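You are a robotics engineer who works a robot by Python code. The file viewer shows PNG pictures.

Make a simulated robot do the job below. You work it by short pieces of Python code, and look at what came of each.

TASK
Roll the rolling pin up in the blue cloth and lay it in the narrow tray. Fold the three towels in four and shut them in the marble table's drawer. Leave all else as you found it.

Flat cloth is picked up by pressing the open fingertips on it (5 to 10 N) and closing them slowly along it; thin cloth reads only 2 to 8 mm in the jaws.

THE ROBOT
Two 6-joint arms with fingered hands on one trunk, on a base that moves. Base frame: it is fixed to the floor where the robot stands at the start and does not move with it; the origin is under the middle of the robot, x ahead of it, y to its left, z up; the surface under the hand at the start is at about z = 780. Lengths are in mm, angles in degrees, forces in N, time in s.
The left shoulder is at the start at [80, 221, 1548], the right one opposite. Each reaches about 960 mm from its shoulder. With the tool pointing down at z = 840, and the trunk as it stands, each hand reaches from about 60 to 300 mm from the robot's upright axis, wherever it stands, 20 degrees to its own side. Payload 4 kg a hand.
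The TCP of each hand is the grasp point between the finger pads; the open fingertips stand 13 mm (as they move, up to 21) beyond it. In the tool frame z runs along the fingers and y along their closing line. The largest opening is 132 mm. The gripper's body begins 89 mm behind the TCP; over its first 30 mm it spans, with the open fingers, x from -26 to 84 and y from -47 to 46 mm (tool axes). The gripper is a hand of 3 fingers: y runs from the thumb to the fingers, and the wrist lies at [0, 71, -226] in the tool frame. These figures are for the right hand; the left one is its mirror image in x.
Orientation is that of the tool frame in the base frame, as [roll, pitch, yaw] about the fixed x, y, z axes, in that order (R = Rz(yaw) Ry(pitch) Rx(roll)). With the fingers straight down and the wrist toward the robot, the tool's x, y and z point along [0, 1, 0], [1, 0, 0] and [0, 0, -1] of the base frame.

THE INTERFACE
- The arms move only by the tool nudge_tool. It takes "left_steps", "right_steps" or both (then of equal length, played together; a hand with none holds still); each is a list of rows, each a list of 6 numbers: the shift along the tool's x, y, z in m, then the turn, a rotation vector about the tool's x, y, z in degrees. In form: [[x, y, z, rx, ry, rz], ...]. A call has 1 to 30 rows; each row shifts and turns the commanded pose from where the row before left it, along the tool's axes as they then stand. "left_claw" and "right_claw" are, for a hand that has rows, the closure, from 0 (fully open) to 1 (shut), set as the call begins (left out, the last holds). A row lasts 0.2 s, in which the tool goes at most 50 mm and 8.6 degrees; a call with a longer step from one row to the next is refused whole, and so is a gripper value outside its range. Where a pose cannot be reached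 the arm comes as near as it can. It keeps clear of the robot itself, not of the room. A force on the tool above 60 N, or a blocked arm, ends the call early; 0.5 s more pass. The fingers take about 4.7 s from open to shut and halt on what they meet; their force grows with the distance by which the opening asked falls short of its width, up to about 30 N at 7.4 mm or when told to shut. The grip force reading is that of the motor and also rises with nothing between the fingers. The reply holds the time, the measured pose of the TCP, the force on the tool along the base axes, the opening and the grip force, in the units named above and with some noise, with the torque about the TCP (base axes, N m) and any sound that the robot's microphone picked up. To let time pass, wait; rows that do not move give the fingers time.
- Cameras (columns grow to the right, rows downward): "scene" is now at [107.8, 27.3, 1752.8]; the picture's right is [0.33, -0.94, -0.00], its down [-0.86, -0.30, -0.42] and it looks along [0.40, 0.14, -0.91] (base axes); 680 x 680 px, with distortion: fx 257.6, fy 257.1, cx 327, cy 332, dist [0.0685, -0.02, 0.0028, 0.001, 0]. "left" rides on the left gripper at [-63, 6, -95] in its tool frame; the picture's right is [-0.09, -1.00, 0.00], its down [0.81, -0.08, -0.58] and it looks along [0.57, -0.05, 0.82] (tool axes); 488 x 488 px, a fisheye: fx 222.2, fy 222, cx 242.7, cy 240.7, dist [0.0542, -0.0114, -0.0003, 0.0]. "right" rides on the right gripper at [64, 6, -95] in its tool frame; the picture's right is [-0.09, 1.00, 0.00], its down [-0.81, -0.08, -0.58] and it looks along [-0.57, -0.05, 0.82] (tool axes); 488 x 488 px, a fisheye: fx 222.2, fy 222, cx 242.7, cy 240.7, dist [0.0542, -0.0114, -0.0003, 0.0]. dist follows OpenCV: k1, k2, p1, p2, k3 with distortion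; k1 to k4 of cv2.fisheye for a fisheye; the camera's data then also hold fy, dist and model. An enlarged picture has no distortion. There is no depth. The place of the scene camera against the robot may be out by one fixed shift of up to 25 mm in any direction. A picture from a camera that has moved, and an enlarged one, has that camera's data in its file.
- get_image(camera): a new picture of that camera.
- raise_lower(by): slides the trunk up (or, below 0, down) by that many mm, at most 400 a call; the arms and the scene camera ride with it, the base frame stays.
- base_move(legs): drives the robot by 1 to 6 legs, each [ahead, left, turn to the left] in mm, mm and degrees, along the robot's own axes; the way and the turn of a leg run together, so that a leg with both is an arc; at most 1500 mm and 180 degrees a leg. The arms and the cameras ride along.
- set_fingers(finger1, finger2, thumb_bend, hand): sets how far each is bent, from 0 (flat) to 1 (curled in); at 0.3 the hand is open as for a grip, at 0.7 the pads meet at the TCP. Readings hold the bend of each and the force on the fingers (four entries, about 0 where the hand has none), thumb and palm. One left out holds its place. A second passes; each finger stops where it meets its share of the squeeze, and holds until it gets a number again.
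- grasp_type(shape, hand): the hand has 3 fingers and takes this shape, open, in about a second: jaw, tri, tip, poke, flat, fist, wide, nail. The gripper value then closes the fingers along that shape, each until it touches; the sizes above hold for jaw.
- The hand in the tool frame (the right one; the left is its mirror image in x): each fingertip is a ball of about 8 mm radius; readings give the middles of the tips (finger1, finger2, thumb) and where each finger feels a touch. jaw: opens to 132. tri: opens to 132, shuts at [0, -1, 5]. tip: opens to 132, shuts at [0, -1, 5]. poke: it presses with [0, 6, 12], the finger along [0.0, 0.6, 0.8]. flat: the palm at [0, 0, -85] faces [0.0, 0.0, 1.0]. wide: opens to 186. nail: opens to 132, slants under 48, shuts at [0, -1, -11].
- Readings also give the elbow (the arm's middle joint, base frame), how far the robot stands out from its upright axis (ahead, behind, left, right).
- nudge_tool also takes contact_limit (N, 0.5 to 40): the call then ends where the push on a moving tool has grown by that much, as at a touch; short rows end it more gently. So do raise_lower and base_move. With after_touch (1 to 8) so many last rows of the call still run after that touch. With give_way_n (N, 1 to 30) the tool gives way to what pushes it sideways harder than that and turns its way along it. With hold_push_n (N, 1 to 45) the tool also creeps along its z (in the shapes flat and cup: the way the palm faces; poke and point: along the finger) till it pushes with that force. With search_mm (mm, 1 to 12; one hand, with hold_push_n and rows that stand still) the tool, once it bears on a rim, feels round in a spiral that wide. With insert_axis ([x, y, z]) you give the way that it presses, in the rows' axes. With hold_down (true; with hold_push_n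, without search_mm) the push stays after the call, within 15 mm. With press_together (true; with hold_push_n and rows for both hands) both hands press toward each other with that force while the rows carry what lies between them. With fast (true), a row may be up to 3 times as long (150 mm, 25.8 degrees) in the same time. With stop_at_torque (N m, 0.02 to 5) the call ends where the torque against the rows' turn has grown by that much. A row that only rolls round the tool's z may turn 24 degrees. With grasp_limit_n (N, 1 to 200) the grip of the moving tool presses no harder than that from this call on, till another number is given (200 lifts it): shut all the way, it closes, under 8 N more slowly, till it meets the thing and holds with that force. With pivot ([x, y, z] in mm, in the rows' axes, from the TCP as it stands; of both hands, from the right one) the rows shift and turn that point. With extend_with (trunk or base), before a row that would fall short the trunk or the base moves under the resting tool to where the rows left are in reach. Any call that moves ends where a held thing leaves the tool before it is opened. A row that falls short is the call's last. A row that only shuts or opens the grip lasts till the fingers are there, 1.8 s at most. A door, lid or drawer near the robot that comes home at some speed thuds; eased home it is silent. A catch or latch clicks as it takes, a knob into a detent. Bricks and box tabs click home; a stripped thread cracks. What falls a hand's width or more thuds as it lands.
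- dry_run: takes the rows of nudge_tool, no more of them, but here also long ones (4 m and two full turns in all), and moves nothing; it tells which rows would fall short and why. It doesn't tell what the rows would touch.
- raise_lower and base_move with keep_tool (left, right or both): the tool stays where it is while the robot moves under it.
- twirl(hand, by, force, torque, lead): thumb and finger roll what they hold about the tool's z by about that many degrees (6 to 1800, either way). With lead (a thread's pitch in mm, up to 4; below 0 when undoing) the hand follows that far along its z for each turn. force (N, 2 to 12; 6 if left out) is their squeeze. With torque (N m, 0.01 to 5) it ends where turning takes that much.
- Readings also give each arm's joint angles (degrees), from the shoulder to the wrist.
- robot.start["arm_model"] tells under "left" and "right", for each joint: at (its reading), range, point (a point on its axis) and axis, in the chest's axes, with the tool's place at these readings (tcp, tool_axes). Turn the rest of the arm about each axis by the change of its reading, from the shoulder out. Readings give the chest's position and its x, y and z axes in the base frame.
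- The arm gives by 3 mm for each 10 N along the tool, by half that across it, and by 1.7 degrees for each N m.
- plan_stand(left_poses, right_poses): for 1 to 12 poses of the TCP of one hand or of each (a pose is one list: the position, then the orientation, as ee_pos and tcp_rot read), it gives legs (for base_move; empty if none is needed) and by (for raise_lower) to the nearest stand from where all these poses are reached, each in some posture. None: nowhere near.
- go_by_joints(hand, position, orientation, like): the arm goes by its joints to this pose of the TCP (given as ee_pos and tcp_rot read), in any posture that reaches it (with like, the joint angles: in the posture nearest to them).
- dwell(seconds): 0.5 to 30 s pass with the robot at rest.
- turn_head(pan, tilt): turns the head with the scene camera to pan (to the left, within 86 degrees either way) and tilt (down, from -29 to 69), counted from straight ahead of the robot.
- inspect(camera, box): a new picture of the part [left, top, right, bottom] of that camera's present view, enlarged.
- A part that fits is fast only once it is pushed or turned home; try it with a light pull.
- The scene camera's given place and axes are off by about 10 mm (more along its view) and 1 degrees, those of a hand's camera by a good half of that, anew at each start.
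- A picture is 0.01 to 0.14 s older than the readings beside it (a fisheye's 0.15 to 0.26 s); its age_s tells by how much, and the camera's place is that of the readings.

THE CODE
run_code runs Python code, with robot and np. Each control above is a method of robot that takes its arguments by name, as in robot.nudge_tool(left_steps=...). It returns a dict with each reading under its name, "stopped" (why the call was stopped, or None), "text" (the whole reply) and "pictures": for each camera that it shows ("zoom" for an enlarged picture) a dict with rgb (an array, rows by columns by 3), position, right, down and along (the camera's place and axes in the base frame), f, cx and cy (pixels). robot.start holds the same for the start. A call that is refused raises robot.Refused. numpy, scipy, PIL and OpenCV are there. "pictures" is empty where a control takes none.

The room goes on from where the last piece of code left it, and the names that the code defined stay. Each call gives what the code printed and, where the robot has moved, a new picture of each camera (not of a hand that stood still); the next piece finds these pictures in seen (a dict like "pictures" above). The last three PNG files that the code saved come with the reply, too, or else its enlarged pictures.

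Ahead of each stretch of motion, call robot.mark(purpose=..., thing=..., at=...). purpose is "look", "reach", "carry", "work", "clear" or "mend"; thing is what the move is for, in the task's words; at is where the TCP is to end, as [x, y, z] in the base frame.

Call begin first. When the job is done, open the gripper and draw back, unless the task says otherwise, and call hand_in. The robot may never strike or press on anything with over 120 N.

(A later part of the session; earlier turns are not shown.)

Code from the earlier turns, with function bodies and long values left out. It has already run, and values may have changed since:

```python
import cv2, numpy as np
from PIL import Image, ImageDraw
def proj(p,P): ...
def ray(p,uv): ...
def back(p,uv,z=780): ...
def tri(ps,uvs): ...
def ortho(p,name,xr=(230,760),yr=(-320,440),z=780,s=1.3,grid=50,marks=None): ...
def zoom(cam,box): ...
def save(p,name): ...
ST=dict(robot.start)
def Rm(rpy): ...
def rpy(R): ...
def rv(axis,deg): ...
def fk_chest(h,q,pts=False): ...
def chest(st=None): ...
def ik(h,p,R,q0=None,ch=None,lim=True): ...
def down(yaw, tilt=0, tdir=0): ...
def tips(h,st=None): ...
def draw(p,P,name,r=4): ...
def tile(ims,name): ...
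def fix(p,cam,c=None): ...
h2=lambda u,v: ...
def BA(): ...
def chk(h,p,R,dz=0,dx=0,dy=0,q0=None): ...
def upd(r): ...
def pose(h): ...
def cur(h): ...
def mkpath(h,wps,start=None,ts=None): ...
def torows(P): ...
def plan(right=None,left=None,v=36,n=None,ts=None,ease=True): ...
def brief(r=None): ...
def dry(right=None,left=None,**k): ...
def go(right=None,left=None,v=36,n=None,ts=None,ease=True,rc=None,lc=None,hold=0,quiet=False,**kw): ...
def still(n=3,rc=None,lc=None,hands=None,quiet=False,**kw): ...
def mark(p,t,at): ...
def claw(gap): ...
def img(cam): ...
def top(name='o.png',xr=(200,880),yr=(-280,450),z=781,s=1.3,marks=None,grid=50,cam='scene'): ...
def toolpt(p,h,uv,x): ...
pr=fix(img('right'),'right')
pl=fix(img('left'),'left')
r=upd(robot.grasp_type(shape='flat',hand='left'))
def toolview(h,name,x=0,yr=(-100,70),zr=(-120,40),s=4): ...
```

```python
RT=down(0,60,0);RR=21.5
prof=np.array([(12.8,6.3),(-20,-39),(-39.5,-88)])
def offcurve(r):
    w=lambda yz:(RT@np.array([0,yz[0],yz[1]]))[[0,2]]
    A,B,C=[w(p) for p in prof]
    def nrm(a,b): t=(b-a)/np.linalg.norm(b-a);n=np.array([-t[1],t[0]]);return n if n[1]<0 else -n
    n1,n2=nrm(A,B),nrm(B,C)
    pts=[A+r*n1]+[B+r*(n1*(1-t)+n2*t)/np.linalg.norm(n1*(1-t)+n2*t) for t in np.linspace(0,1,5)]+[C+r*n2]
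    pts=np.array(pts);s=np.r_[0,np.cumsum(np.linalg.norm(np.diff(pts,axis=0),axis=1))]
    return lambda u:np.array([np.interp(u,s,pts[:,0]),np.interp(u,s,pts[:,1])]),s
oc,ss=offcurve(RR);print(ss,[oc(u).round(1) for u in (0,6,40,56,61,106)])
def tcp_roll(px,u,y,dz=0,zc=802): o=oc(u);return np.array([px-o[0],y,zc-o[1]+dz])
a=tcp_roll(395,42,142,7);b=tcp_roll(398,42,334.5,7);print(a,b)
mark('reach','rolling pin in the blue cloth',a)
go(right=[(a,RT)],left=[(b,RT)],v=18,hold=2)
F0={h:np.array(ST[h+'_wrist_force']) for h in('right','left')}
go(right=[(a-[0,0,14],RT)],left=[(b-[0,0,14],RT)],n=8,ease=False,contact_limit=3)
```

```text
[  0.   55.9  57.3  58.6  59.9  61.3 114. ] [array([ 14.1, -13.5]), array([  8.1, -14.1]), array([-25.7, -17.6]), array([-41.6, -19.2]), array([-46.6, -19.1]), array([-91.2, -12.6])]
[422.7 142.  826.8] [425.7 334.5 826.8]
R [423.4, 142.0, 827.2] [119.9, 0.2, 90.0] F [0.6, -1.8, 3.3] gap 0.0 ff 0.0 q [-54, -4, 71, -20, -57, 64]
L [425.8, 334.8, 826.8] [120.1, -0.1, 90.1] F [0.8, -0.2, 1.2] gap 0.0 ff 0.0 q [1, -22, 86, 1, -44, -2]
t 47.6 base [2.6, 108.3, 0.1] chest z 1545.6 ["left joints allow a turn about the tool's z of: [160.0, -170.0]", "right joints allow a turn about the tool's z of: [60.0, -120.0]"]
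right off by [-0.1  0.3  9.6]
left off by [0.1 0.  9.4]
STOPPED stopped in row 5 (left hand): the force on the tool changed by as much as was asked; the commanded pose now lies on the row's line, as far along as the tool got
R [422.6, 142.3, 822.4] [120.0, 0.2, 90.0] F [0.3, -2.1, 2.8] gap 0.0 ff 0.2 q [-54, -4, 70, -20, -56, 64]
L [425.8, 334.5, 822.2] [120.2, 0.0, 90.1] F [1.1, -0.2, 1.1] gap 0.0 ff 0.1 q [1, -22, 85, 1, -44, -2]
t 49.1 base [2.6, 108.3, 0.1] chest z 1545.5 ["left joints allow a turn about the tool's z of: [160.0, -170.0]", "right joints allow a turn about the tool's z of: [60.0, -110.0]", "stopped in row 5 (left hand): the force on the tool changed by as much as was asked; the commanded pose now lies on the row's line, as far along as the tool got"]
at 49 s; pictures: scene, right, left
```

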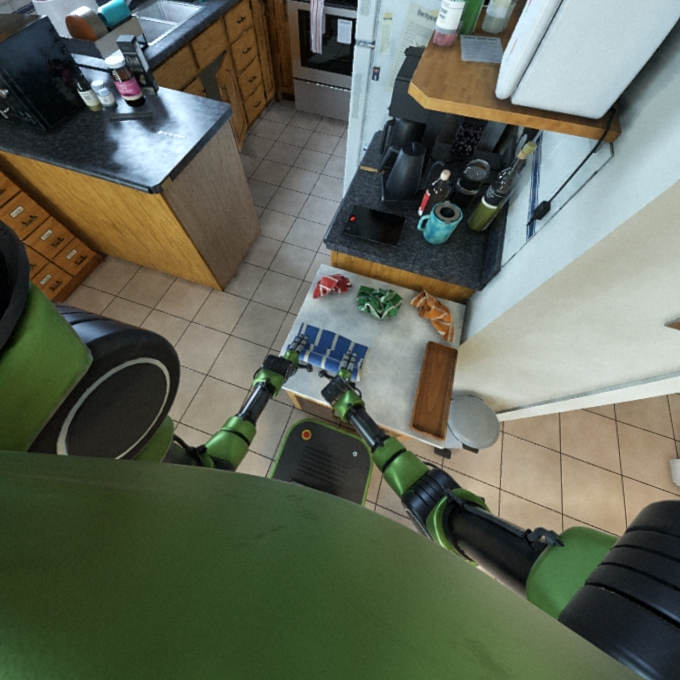

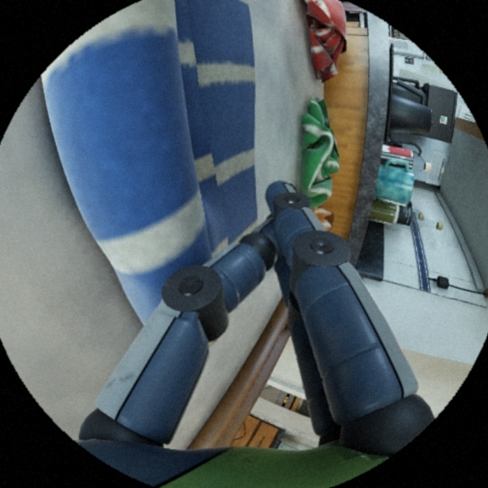

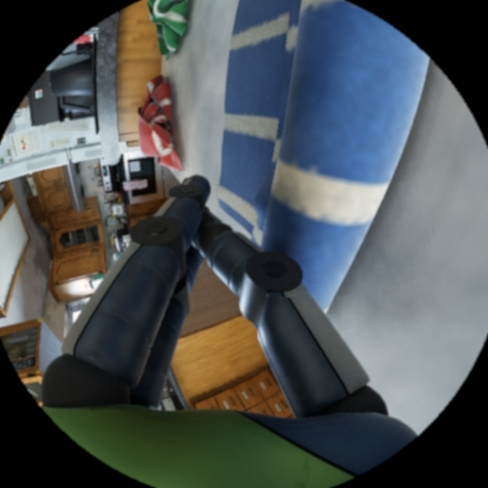

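```python
print(ST['right_fingertips'],ST['left_fingertips'])
mark('work','rolling pin in the blue cloth',(422.7,142,819.5))
go(right=[((422.7,142,819.5),RT)],left=[((425.7,334.5,819.5),RT)],n=2,hold=3)
def dF(): return {h:(np.array(ST[h+'_wrist_force'])-F0[h]).round(1) for h in F0}
print(dF(),ST['right_fingertips'],ST['left_fingertips'],ST['right_finger forces'],ST['left_finger forces'])
tile([toolview('right',None),toolview('left',None)],'a.png')
```

```text
[[11.8, 24.2, 15.5], [-12.3, 23.7, 16.1], [0.0, 21.1, 1.6]] [[-11.6, 24.5, 16.1], [11.9, 23.2, 16.1], [0.1, 21.4, 1.4]]
R [422.7, 141.9, 819.6] [120.1, -0.2, 90.0] F [0.2, -1.8, 3.3] gap 0.0 ff 0.0 q [-54, -3, 69, -20, -55, 64]
L [425.4, 334.5, 819.8] [120.1, -0.1, 90.1] F [1.4, -0.3, 1.7] gap 0.0 ff 0.1 q [1, -22, 85, 1, -43, -2]
t 50.8 base [2.6, 108.3, 0.1] chest z 1545.6 ["left joints allow a turn about the tool's z of: [160.0, -170.0]", "right joints allow a turn about the tool's z of: [60.0, -100.0]"]
{'right': array([-0.4,  0. ,  0. ]), 'left': array([ 0.6, -0.1,  0.5])} [[12.4, 22.9, 16.2], [-12.8, 24.0, 15.6], [0.7, 21.4, 2.0]] [[-12.6, 22.7, 15.9], [11.5, 21.5, 16.5], [-0.2, 21.7, 1.9]] [0.0, 0.0, 0.0, 0.1, 0.1, 0.1] [0.0, 0.0, 0.1, 0.1, 0.0, 0.1]
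at 51 s; pictures: scene, a.png
```

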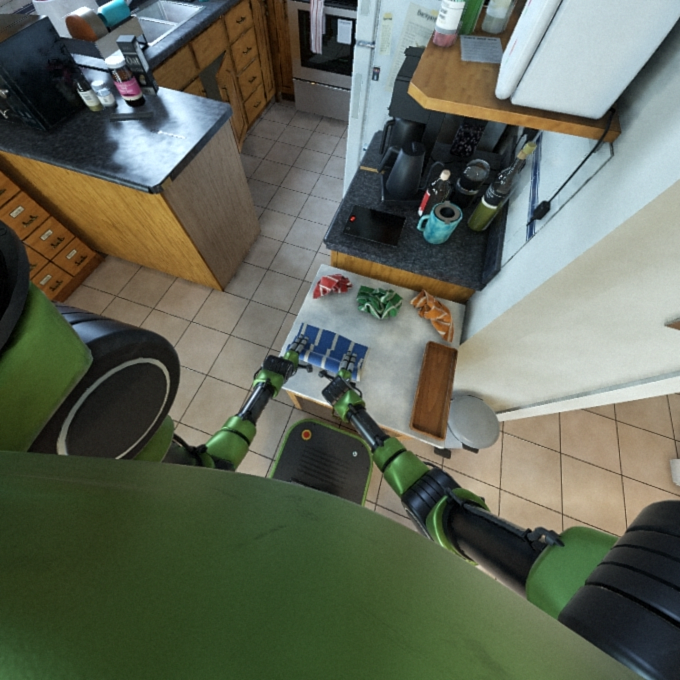

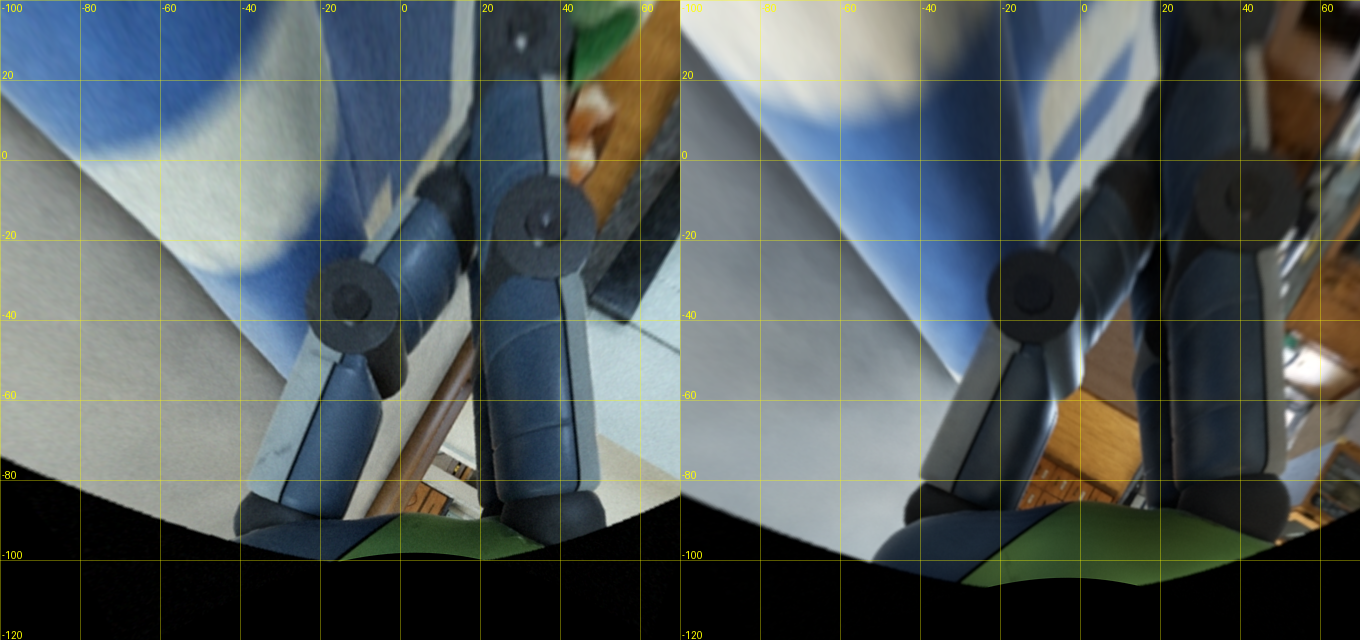

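```python
Z={'right':819.5,'left':819.5};XY={'right':(422.7,142),'left':(425.7,334.5)}
for i in range(4):
    d=dF();a={}
    for h in Z:
        if d[h][2]<3.2:
            st=2.0 if d[h][2]<1.2 else 1.0
            Z[h]-=st;a[h+'_steps']=[list(map(float,np.r_[RT.T@np.array([0,0,-st])/1000,0,0,0]))]+[[0.]*6]*2
    if not a: break
    upd(robot.nudge_tool(**a));print(Z,dF(),ST['right_ee_pos'],ST['left_ee_pos'])
print(ST['right_fingertips'],ST['left_fingertips'],ST['right_finger forces'],ST['left_finger forces'])
```

```text
{'right': 817.5, 'left': 817.5} {'right': array([-0.3, -0.3,  0.3]), 'left': array([ 0.6, -0.2, -0.2])} [423.0, 142.2, 817.9] [425.4, 334.8, 817.7]
{'right': 815.5, 'left': 815.5} {'right': array([-0.3, -0.1,  0. ]), 'left': array([ 0.6,  0.4, -0.2])} [422.8, 141.7, 815.7] [425.3, 334.8, 815.9]
{'right': 813.5, 'left': 813.5} {'right': array([ 0.1,  0.3, -0.6]), 'left': array([0.3, 0.1, 0.5])} [423.2, 141.9, 813.7] [425.7, 334.5, 813.7]
{'right': 811.5, 'left': 811.5} {'right': array([-1.5, -1.1,  5.3]), 'left': array([0.5, 0. , 0.7])} [422.8, 142.1, 812.0] [425.2, 334.5, 812.2]
[[12.2, 19.2, 15.1], [-11.7, 24.4, 16.5], [0.3, 24.0, -0.2]] [[-11.5, 23.8, 15.5], [11.5, 24.2, 16.3], [0.1, 23.9, -0.1]] [0.0, 0.1, 0.1, 0.1, 0.1, 0.0] [0.0, 0.0, 0.0, 0.0, 0.1, 0.0]
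at 56 s; pictures: scene, right, left
```

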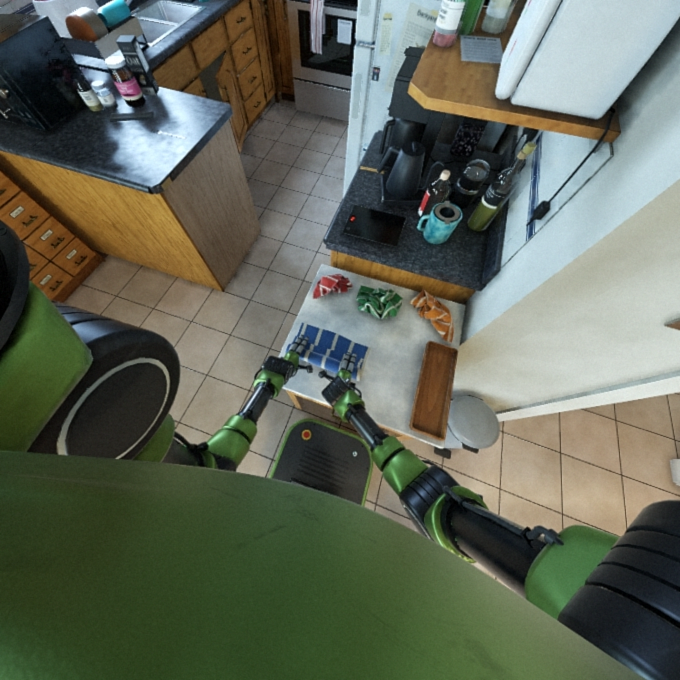

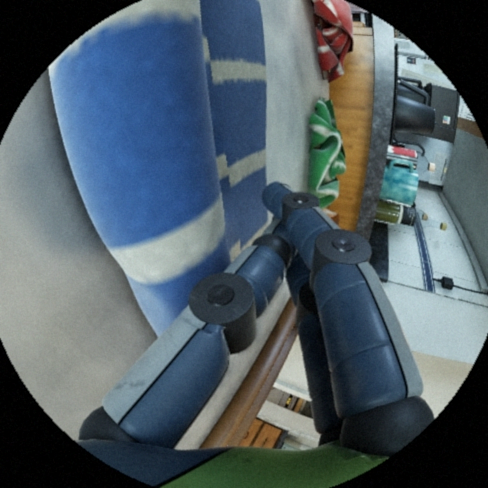

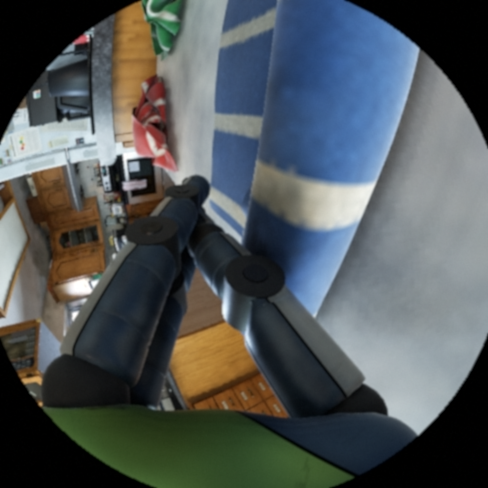

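```python
def shift(dr=None,dl=None,n=1,hold=2,ease=True,**kw):
    a={};w=np.ones(n)
    if ease and n>=4: w[0]=w[-1]=.5
    w/=w.sum()
    for h,d in(('right',dr),('left',dl)):
        if d is not None:
            R=pose(h)[1];a[h+'_steps']=[list(map(float,np.r_[R.T@np.array(d,float)*k/1000,0,0,0])) for k in w]+[[0.]*6]*hold
    r=upd(robot.nudge_tool(**a,**kw))
    if r['stopped']: print('STOPPED',r['stopped'])
    return r
mark('work','rolling pin in the blue cloth',(383,142,811))
shift(None,(0,0,-1.5));print(dF())
shift((-40,0,-.7),(-40,0,-.7),n=6);print(dF(),ST['right_ee_pos'],ST['left_ee_pos'],ST['right_fingertips'],ST['left_fingertips'])
p=top(xr=(280,620),yr=(60,420),s=2.2,grid=20)
```

```text
{'right': array([-0.3, -0.3, -0.2]), 'left': array([ 0.3, -0.2,  0.5])}
{'right': array([-0.2, -0.2, -0.6]), 'left': array([0.3, 0. , 0.1])} [382.4, 141.6, 811.1] [385.8, 334.1, 809.4] [[12.1, 19.3, 14.7], [-12.5, 26.6, 16.6], [0.1, 25.1, 0.3]] [[-12.5, 24.1, 17.5], [12.4, 22.8, 16.4], [0.2, 24.5, 1.0]]
at 59 s; pictures: scene, right, left, o.png
```

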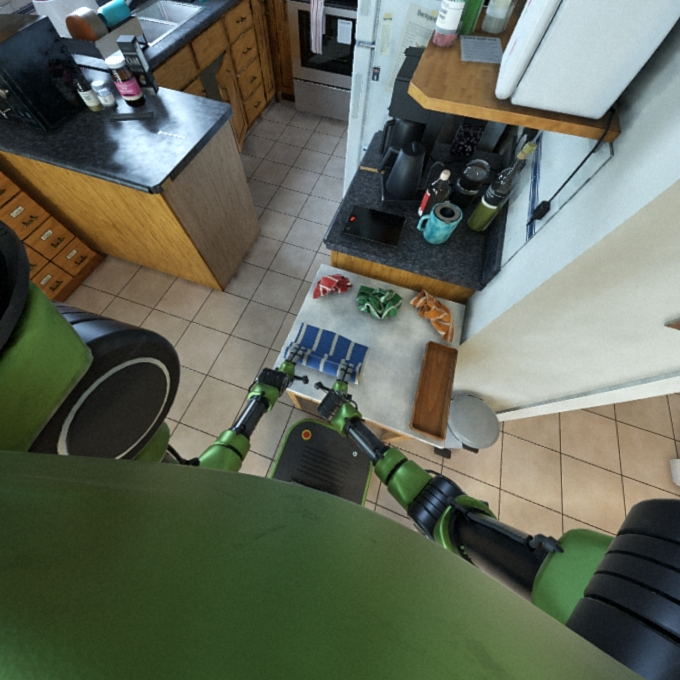

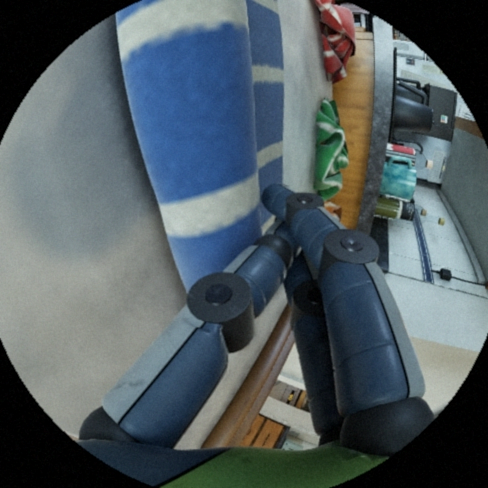

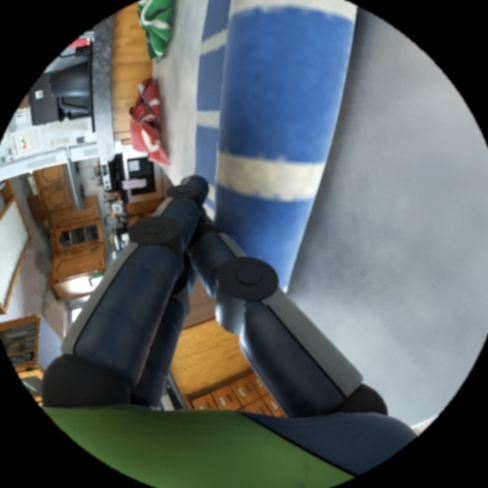

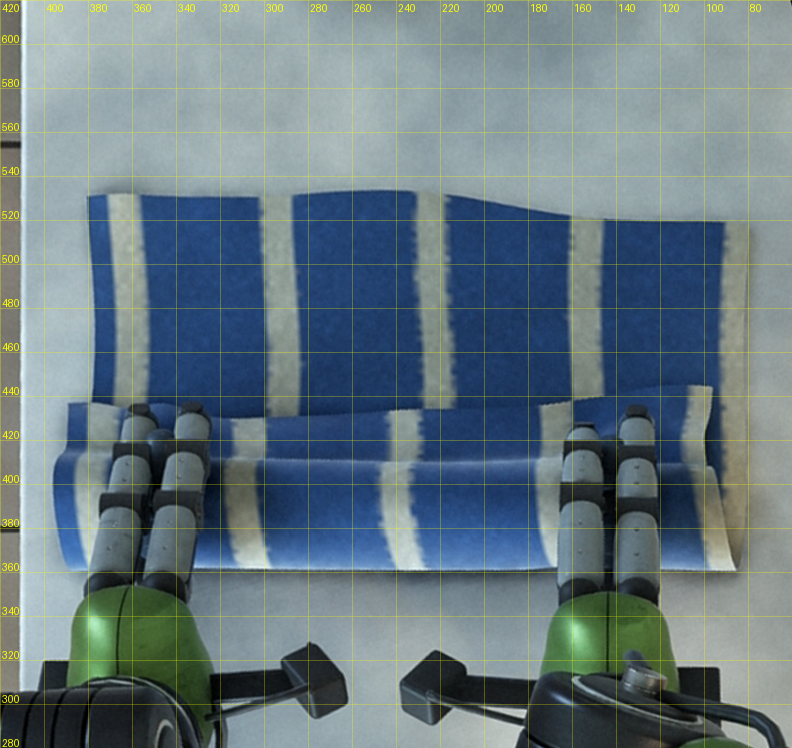

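```python
tile([toolview('right',None,x=0),toolview('left',None,x=0)],'a.png')
tile([toolview('right',None,x=11),toolview('left',None,x=-11)],'b.png')
```

```text
at 59 s; pictures: a.png, b.png
```

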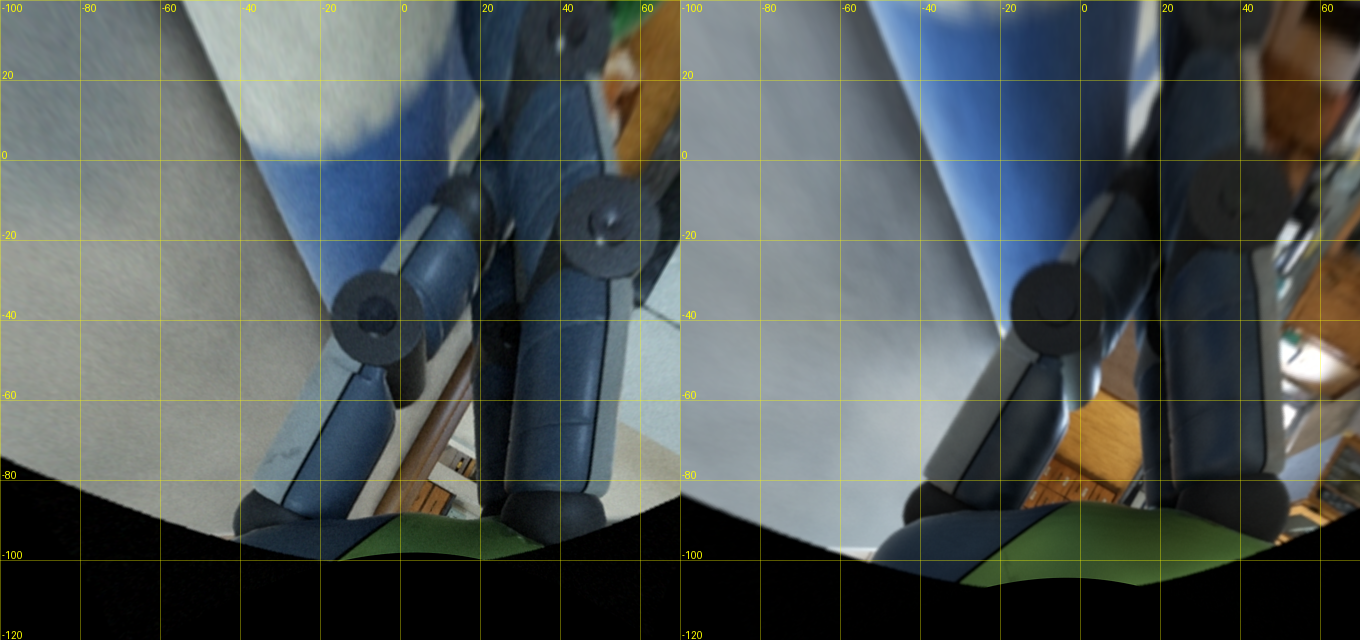

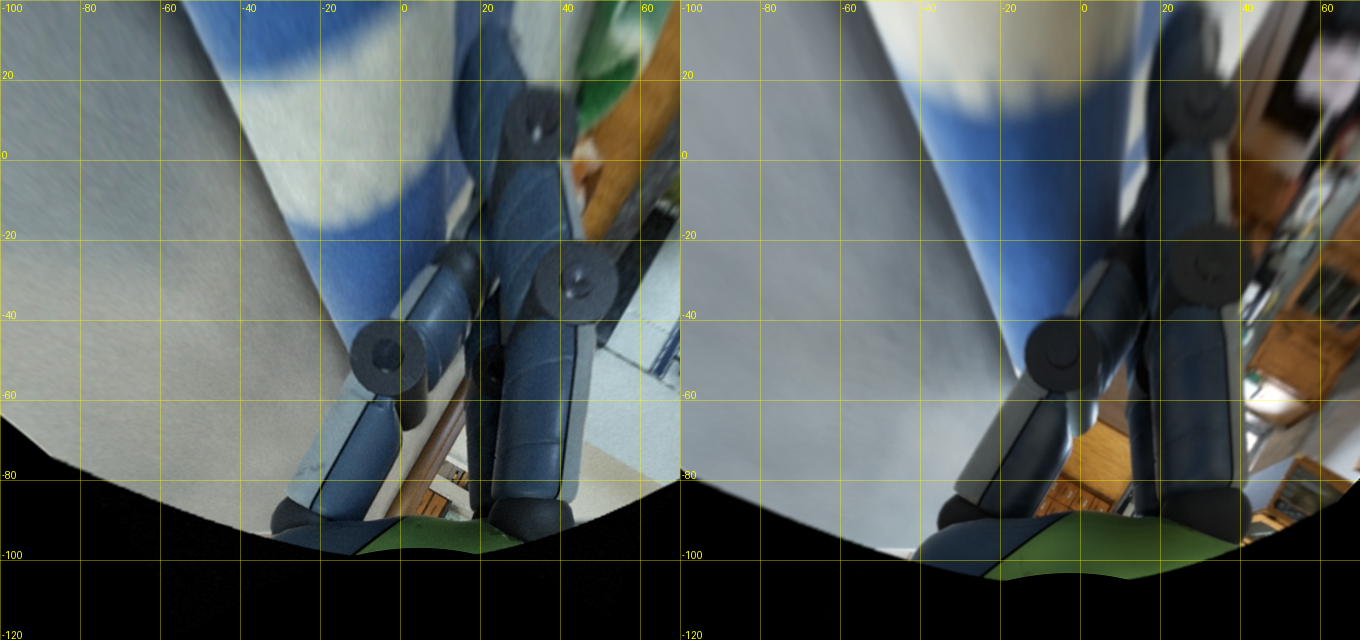

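```python
hprof=lambda u:np.interp(u,[-90,-50,-40,-2.4,12.2],[10.3,8,8,11.8,13.2])
YH={'right':142,'left':334.5};PX={'right':381.,'left':382.};U={'right':-24.,'left':-24.};ZT={'right':819.5,'left':818.5}
def rp(h,px=None,u=None,dz=0):
    px=PX[h] if px is None else px;u=U[h] if u is None else u
    return np.array([px-u,YH[h],ZT[h]-hprof(u)+dz])
mark('reach','rolling pin in the blue cloth',rp('right'))
go(**{h:[(pose(h)[0]+[6,0,4],RT),(rp(h,dz=6)-[4,0,0],RT),(rp(h),RT)] for h in YH},n=6,hold=3,quiet=True)
print(dF(),ST['right_ee_pos'],ST['left_ee_pos'],ST['right_fingertips'],ST['left_fingertips'])
def rollby(d,n,dz=0):
    a={}
    for h in YH:
        P=[rp(h,PX[h]+d*t,U[h]-d*t,dz*t) for t in np.linspace(0,1,n+1)]
        a[h+'_steps']=[list(map(float,np.r_[RT.T@(q-p)/1000,0,0,0])) for p,q in zip(P,P[1:])]+[[0.]*6]*2
        PX[h]+=d;U[h]-=d;ZT[h]+=dz
    r=upd(robot.nudge_tool(**a))
    print(r['stopped'],'PX',PX,'U',U,dF(),ST['right_ee_pos'],ST['left_ee_pos'],ST['right_fingertips'][2],ST['left_fingertips'][2])
```

```text
{'right': array([-0.3, -0.8,  0.2]), 'left': array([-0.2, -0.2,  1.2])} [405.3, 142.3, 809.8] [406.1, 334.8, 809.5] [[12.1, 23.2, 16.0], [-12.1, 24.7, 15.9], [0.1, 25.1, 0.3]] [[-12.3, 22.3, 16.1], [12.2, 19.7, 15.0], [-0.3, 25.3, 0.2]]
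at 62 s; pictures: scene, right, left
```

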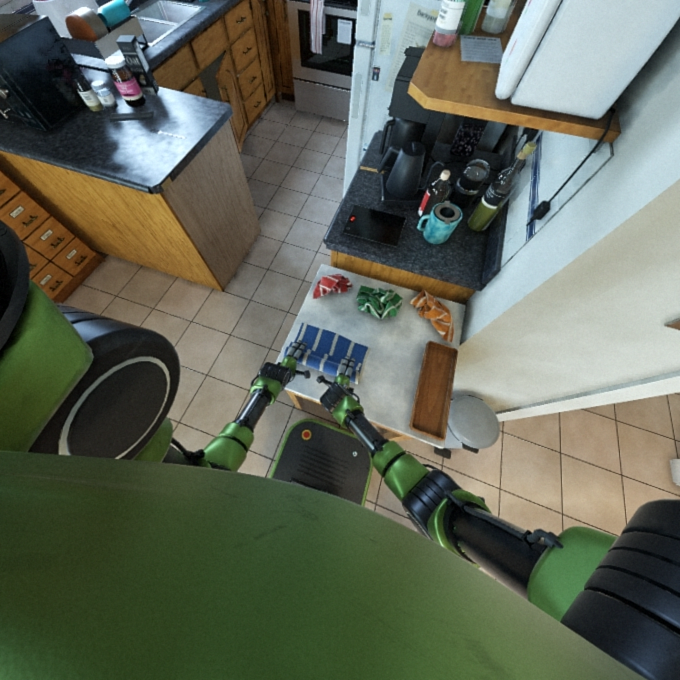

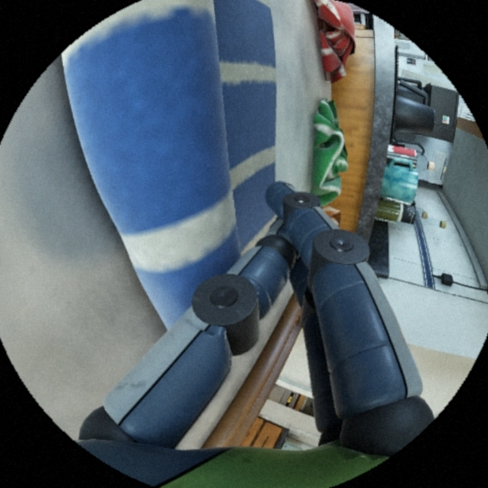

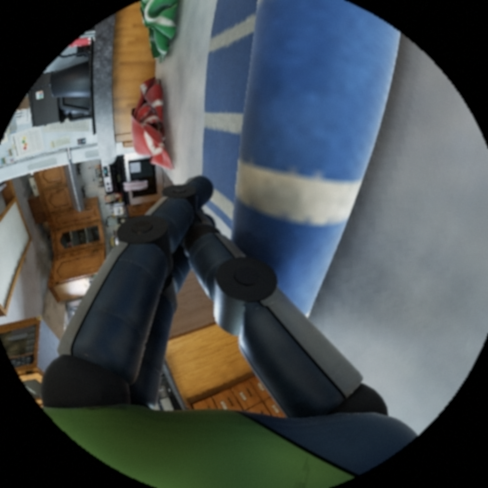

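```python
mark('work','rolling pin in the blue cloth',rp('right',355,2))
rollby(0,2,dz=-2.5)
tile([toolview('right',None,x=0),toolview('left',None,x=0)],'a.png')
```

```text
None PX {'right': 381.0, 'left': 382.0} U {'right': -24.0, 'left': -24.0} {'right': array([-0.7, -0.1,  1.3]), 'left': array([ 0.3, -0.3,  2.3])} [404.8, 142.4, 807.5] [405.8, 335.0, 806.6] [0.5, 26.9, -1.8] [0.0, 28.3, -1.7]
at 63 s; pictures: scene, a.png
```

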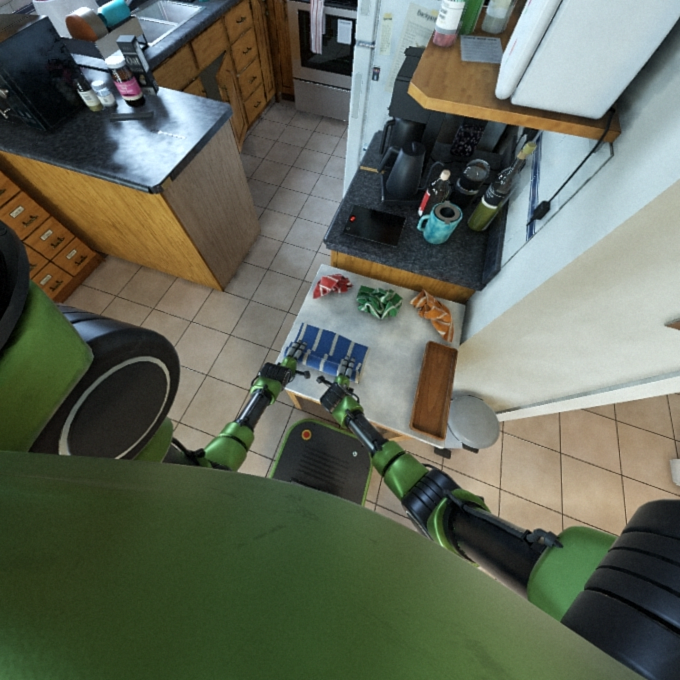

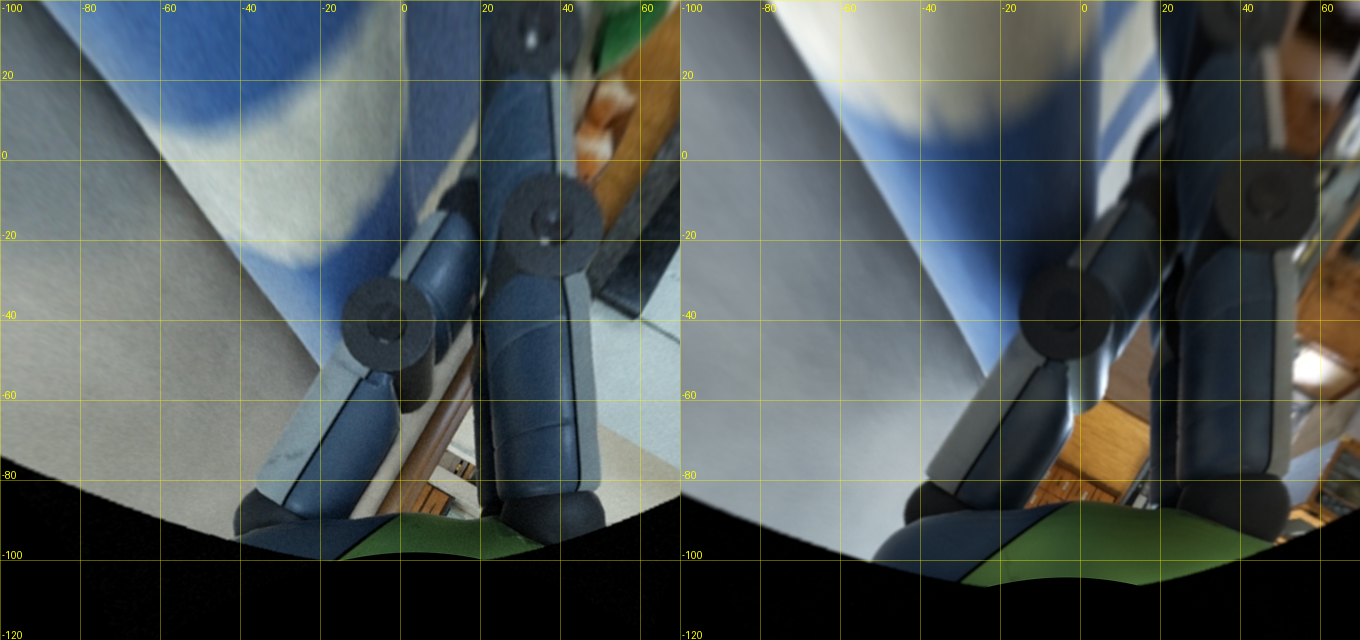

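```python
ZT['right']-=1.5
shift((0,0,-1.5),None,hold=0)
rollby(-26,7,dz=-2)
p=top(xr=(280,620),yr=(60,420),s=2.2,grid=20)
```

```text
None PX {'right': 355.0, 'left': 356.0} U {'right': 2.0, 'left': 2.0} {'right': array([ 1.4, -0.5,  6.5]), 'left': array([ 0.3, -0.2,  4.8])} [353.3, 143.1, 803.5] [353.5, 335.1, 803.4] [-0.4, 29.4, -3.2] [-0.2, 30.6, -3.7]
at 67 s; pictures: scene, right, left, o.png
```

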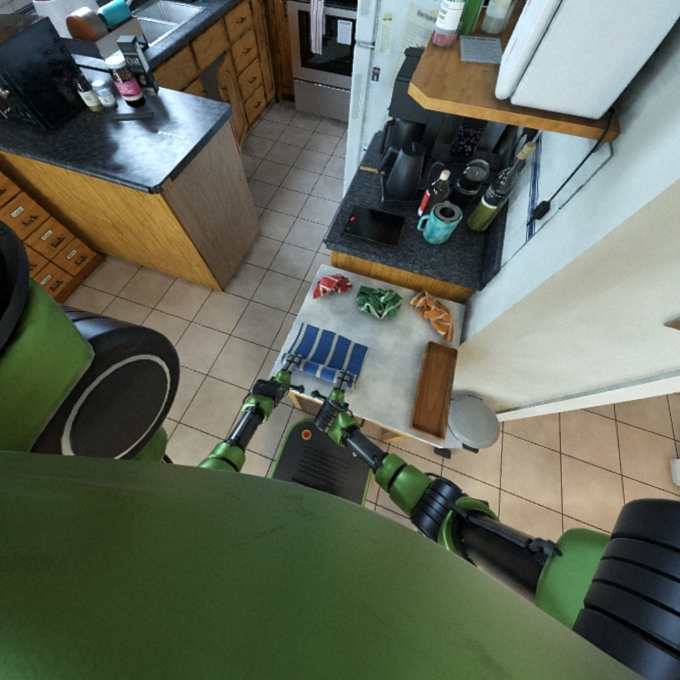

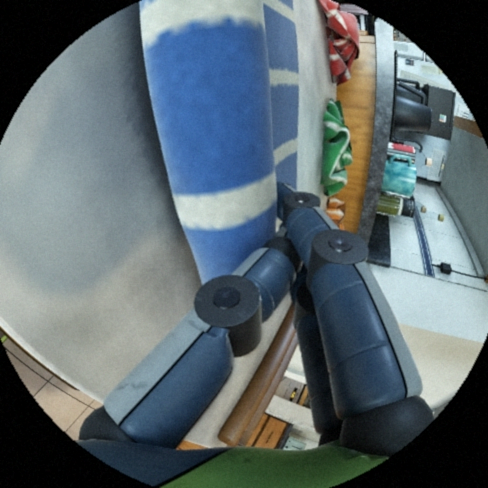

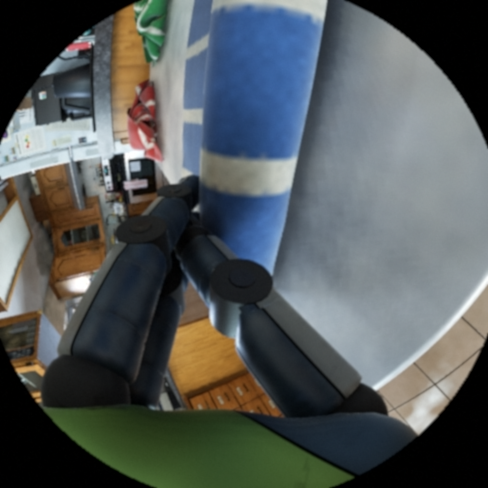

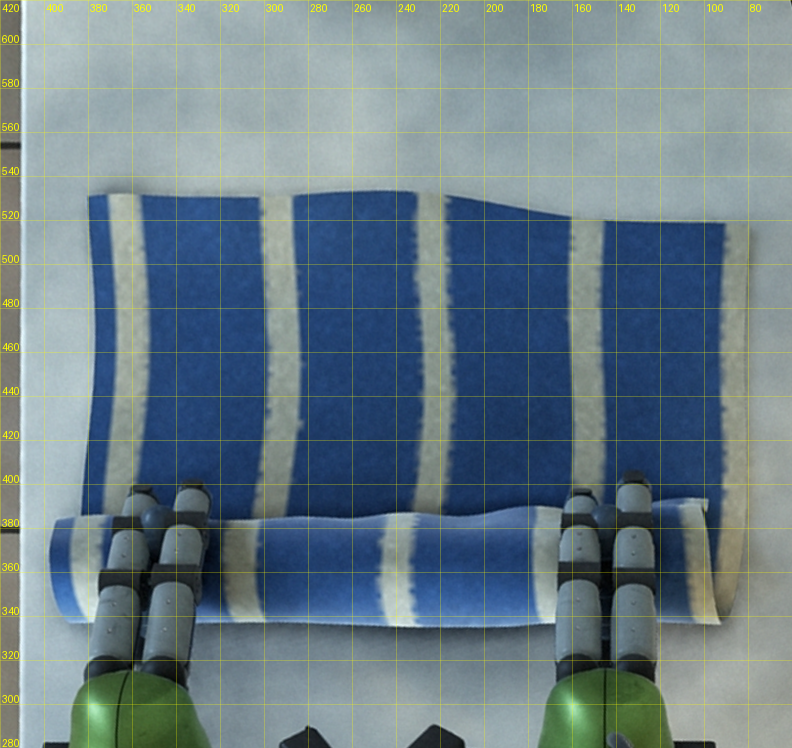

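```python
save(zoom('scene',[275,325,380,430]),'a.png')
save(zoom('scene',[335,360,375,400]),'b.png')
```

```text
at 67 s; pictures: a.png, b.png
```

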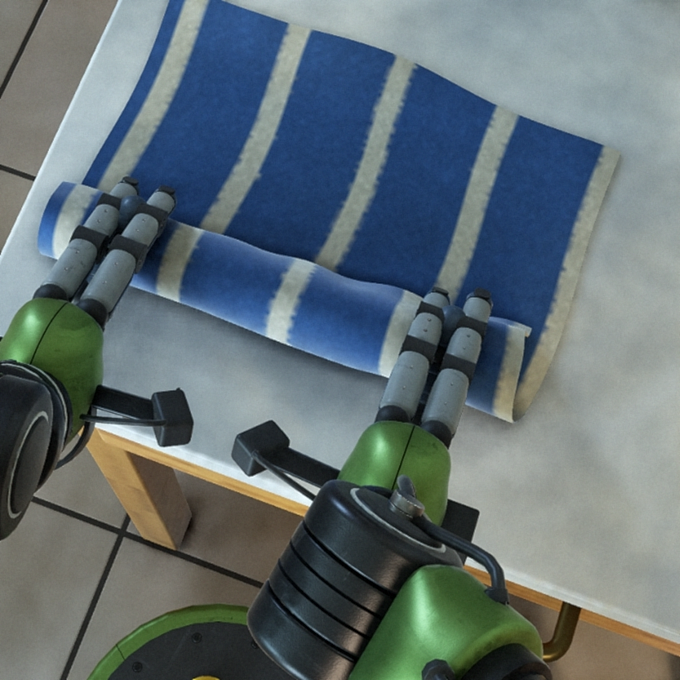

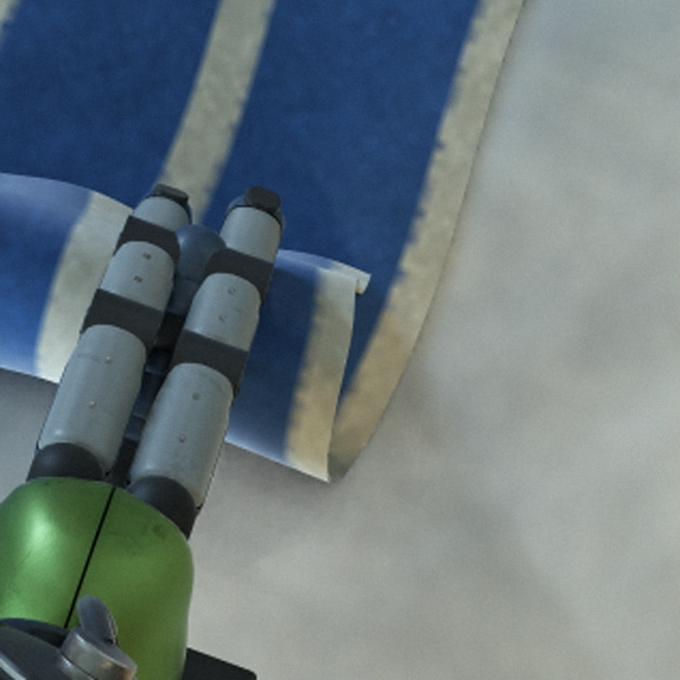

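```python
mark('work','rolling pin in the blue cloth',rp('right',440,-83))
rollby(42,10,dz=3.5)
p=top(xr=(280,620),yr=(60,420),s=2.2,grid=20)
```

```text
None PX {'right': 397.0, 'left': 398.0} U {'right': -40.0, 'left': -40.0} {'right': array([-0.4,  0. , -0.2]), 'left': array([-0.1,  0. ,  0.4])} [436.8, 142.0, 808.8] [438.2, 334.5, 810.4] [1.1, 33.6, -5.5] [0.3, 31.8, -3.7]
at 71 s; pictures: scene, right, left, o.png
```

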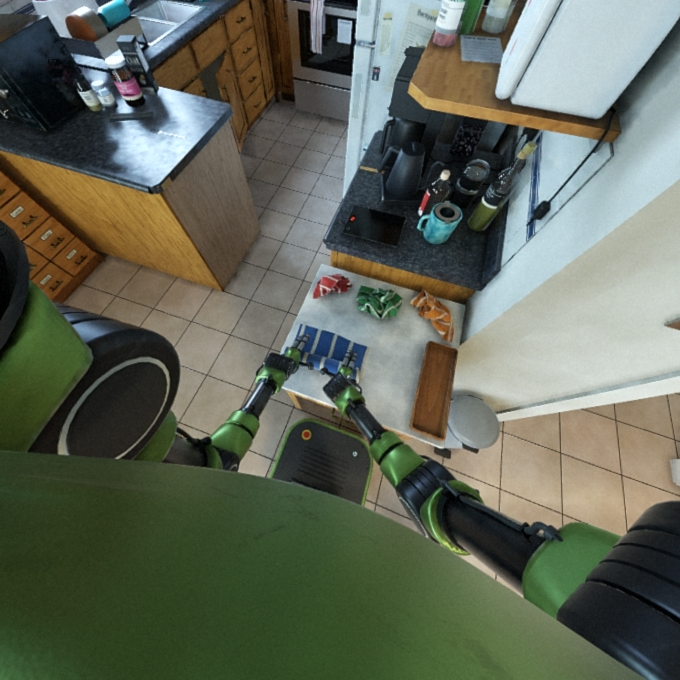

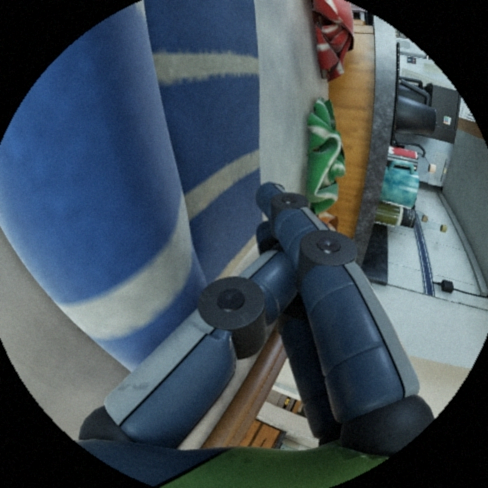

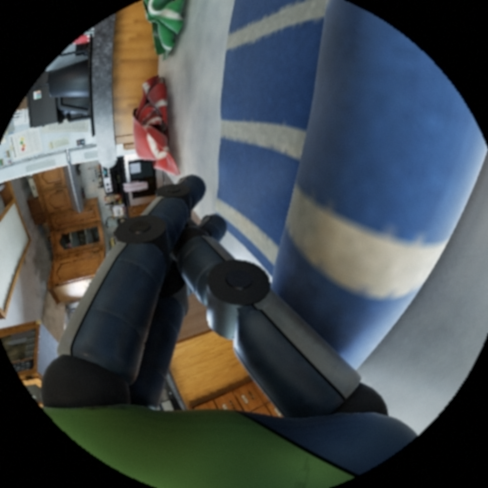

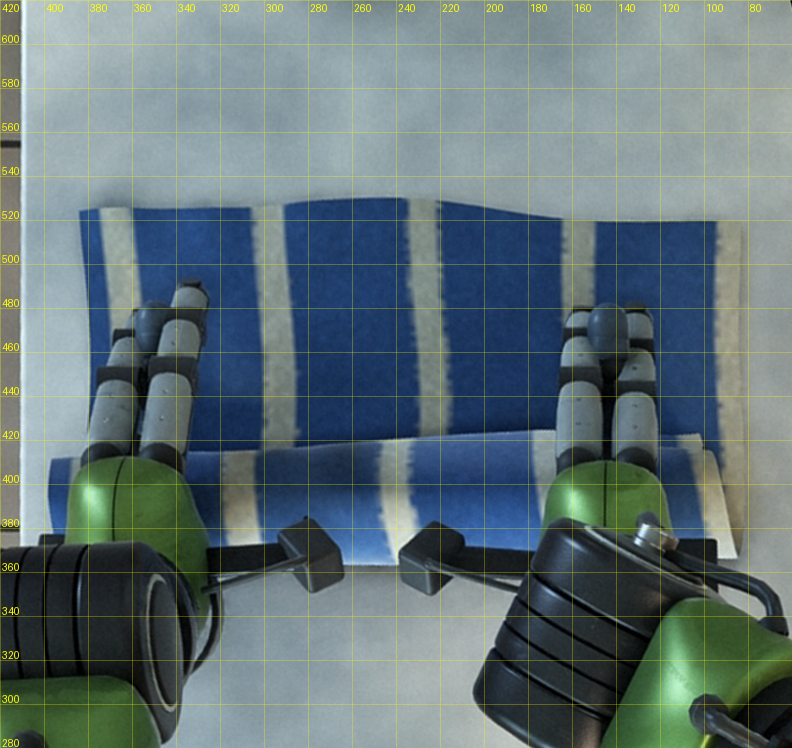

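```python
r=shift((36,0,-.5),(36,0,-2),n=5);print(dF(),ST['right_ee_pos'],ST['left_ee_pos'],ST['right_fingertips'][2],ST['left_fingertips'][2])
p=top(xr=(280,620),yr=(60,420),s=2.2,grid=20)
```

```text
{'right': array([-1.6, -0.2,  4.4]), 'left': array([-1. ,  1.8,  7.4])} [472.3, 142.9, 809.8] [474.1, 334.1, 810.0] [0.0, 35.8, -7.7] [-0.6, 32.9, -4.6]
at 74 s; pictures: scene, right, left, o.png
```

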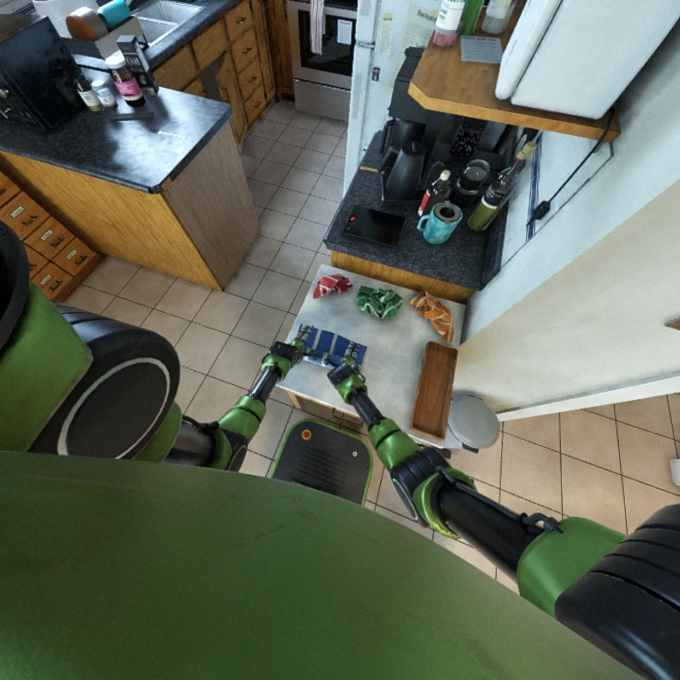

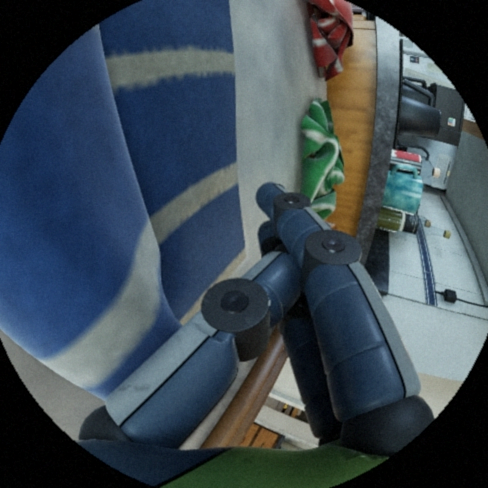

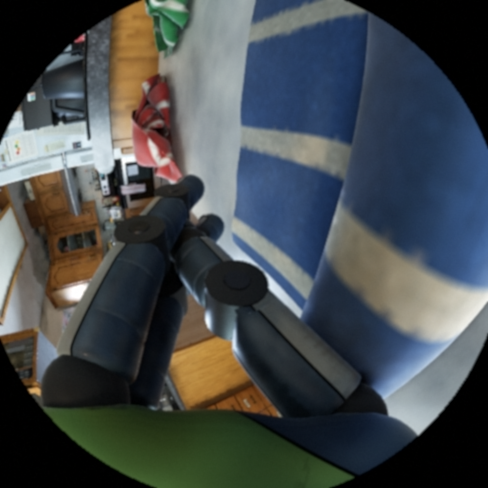

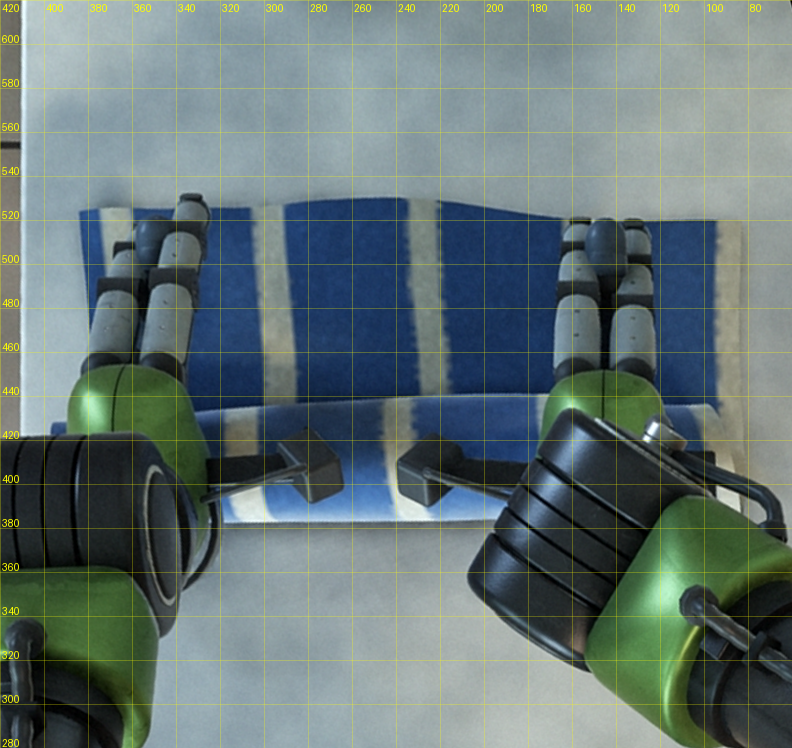

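```python
r=shift((44,0,3),(44,0,3.5),n=6);print(dF(),ST['right_ee_pos'],ST['left_ee_pos'],ST['right_fingertips'][2],ST['left_fingertips'][2])
p=top(xr=(280,620),yr=(60,420),s=2.2,grid=20)
```

```text
{'right': array([-0.4, -0.1,  2.3]), 'left': array([-0.2, -0.2,  0.2])} [517.3, 142.6, 811.9] [518.4, 334.7, 812.1] [-0.4, 37.8, -8.5] [0.1, 36.2, -8.2]
at 76 s; pictures: scene, right, left, o.png
```

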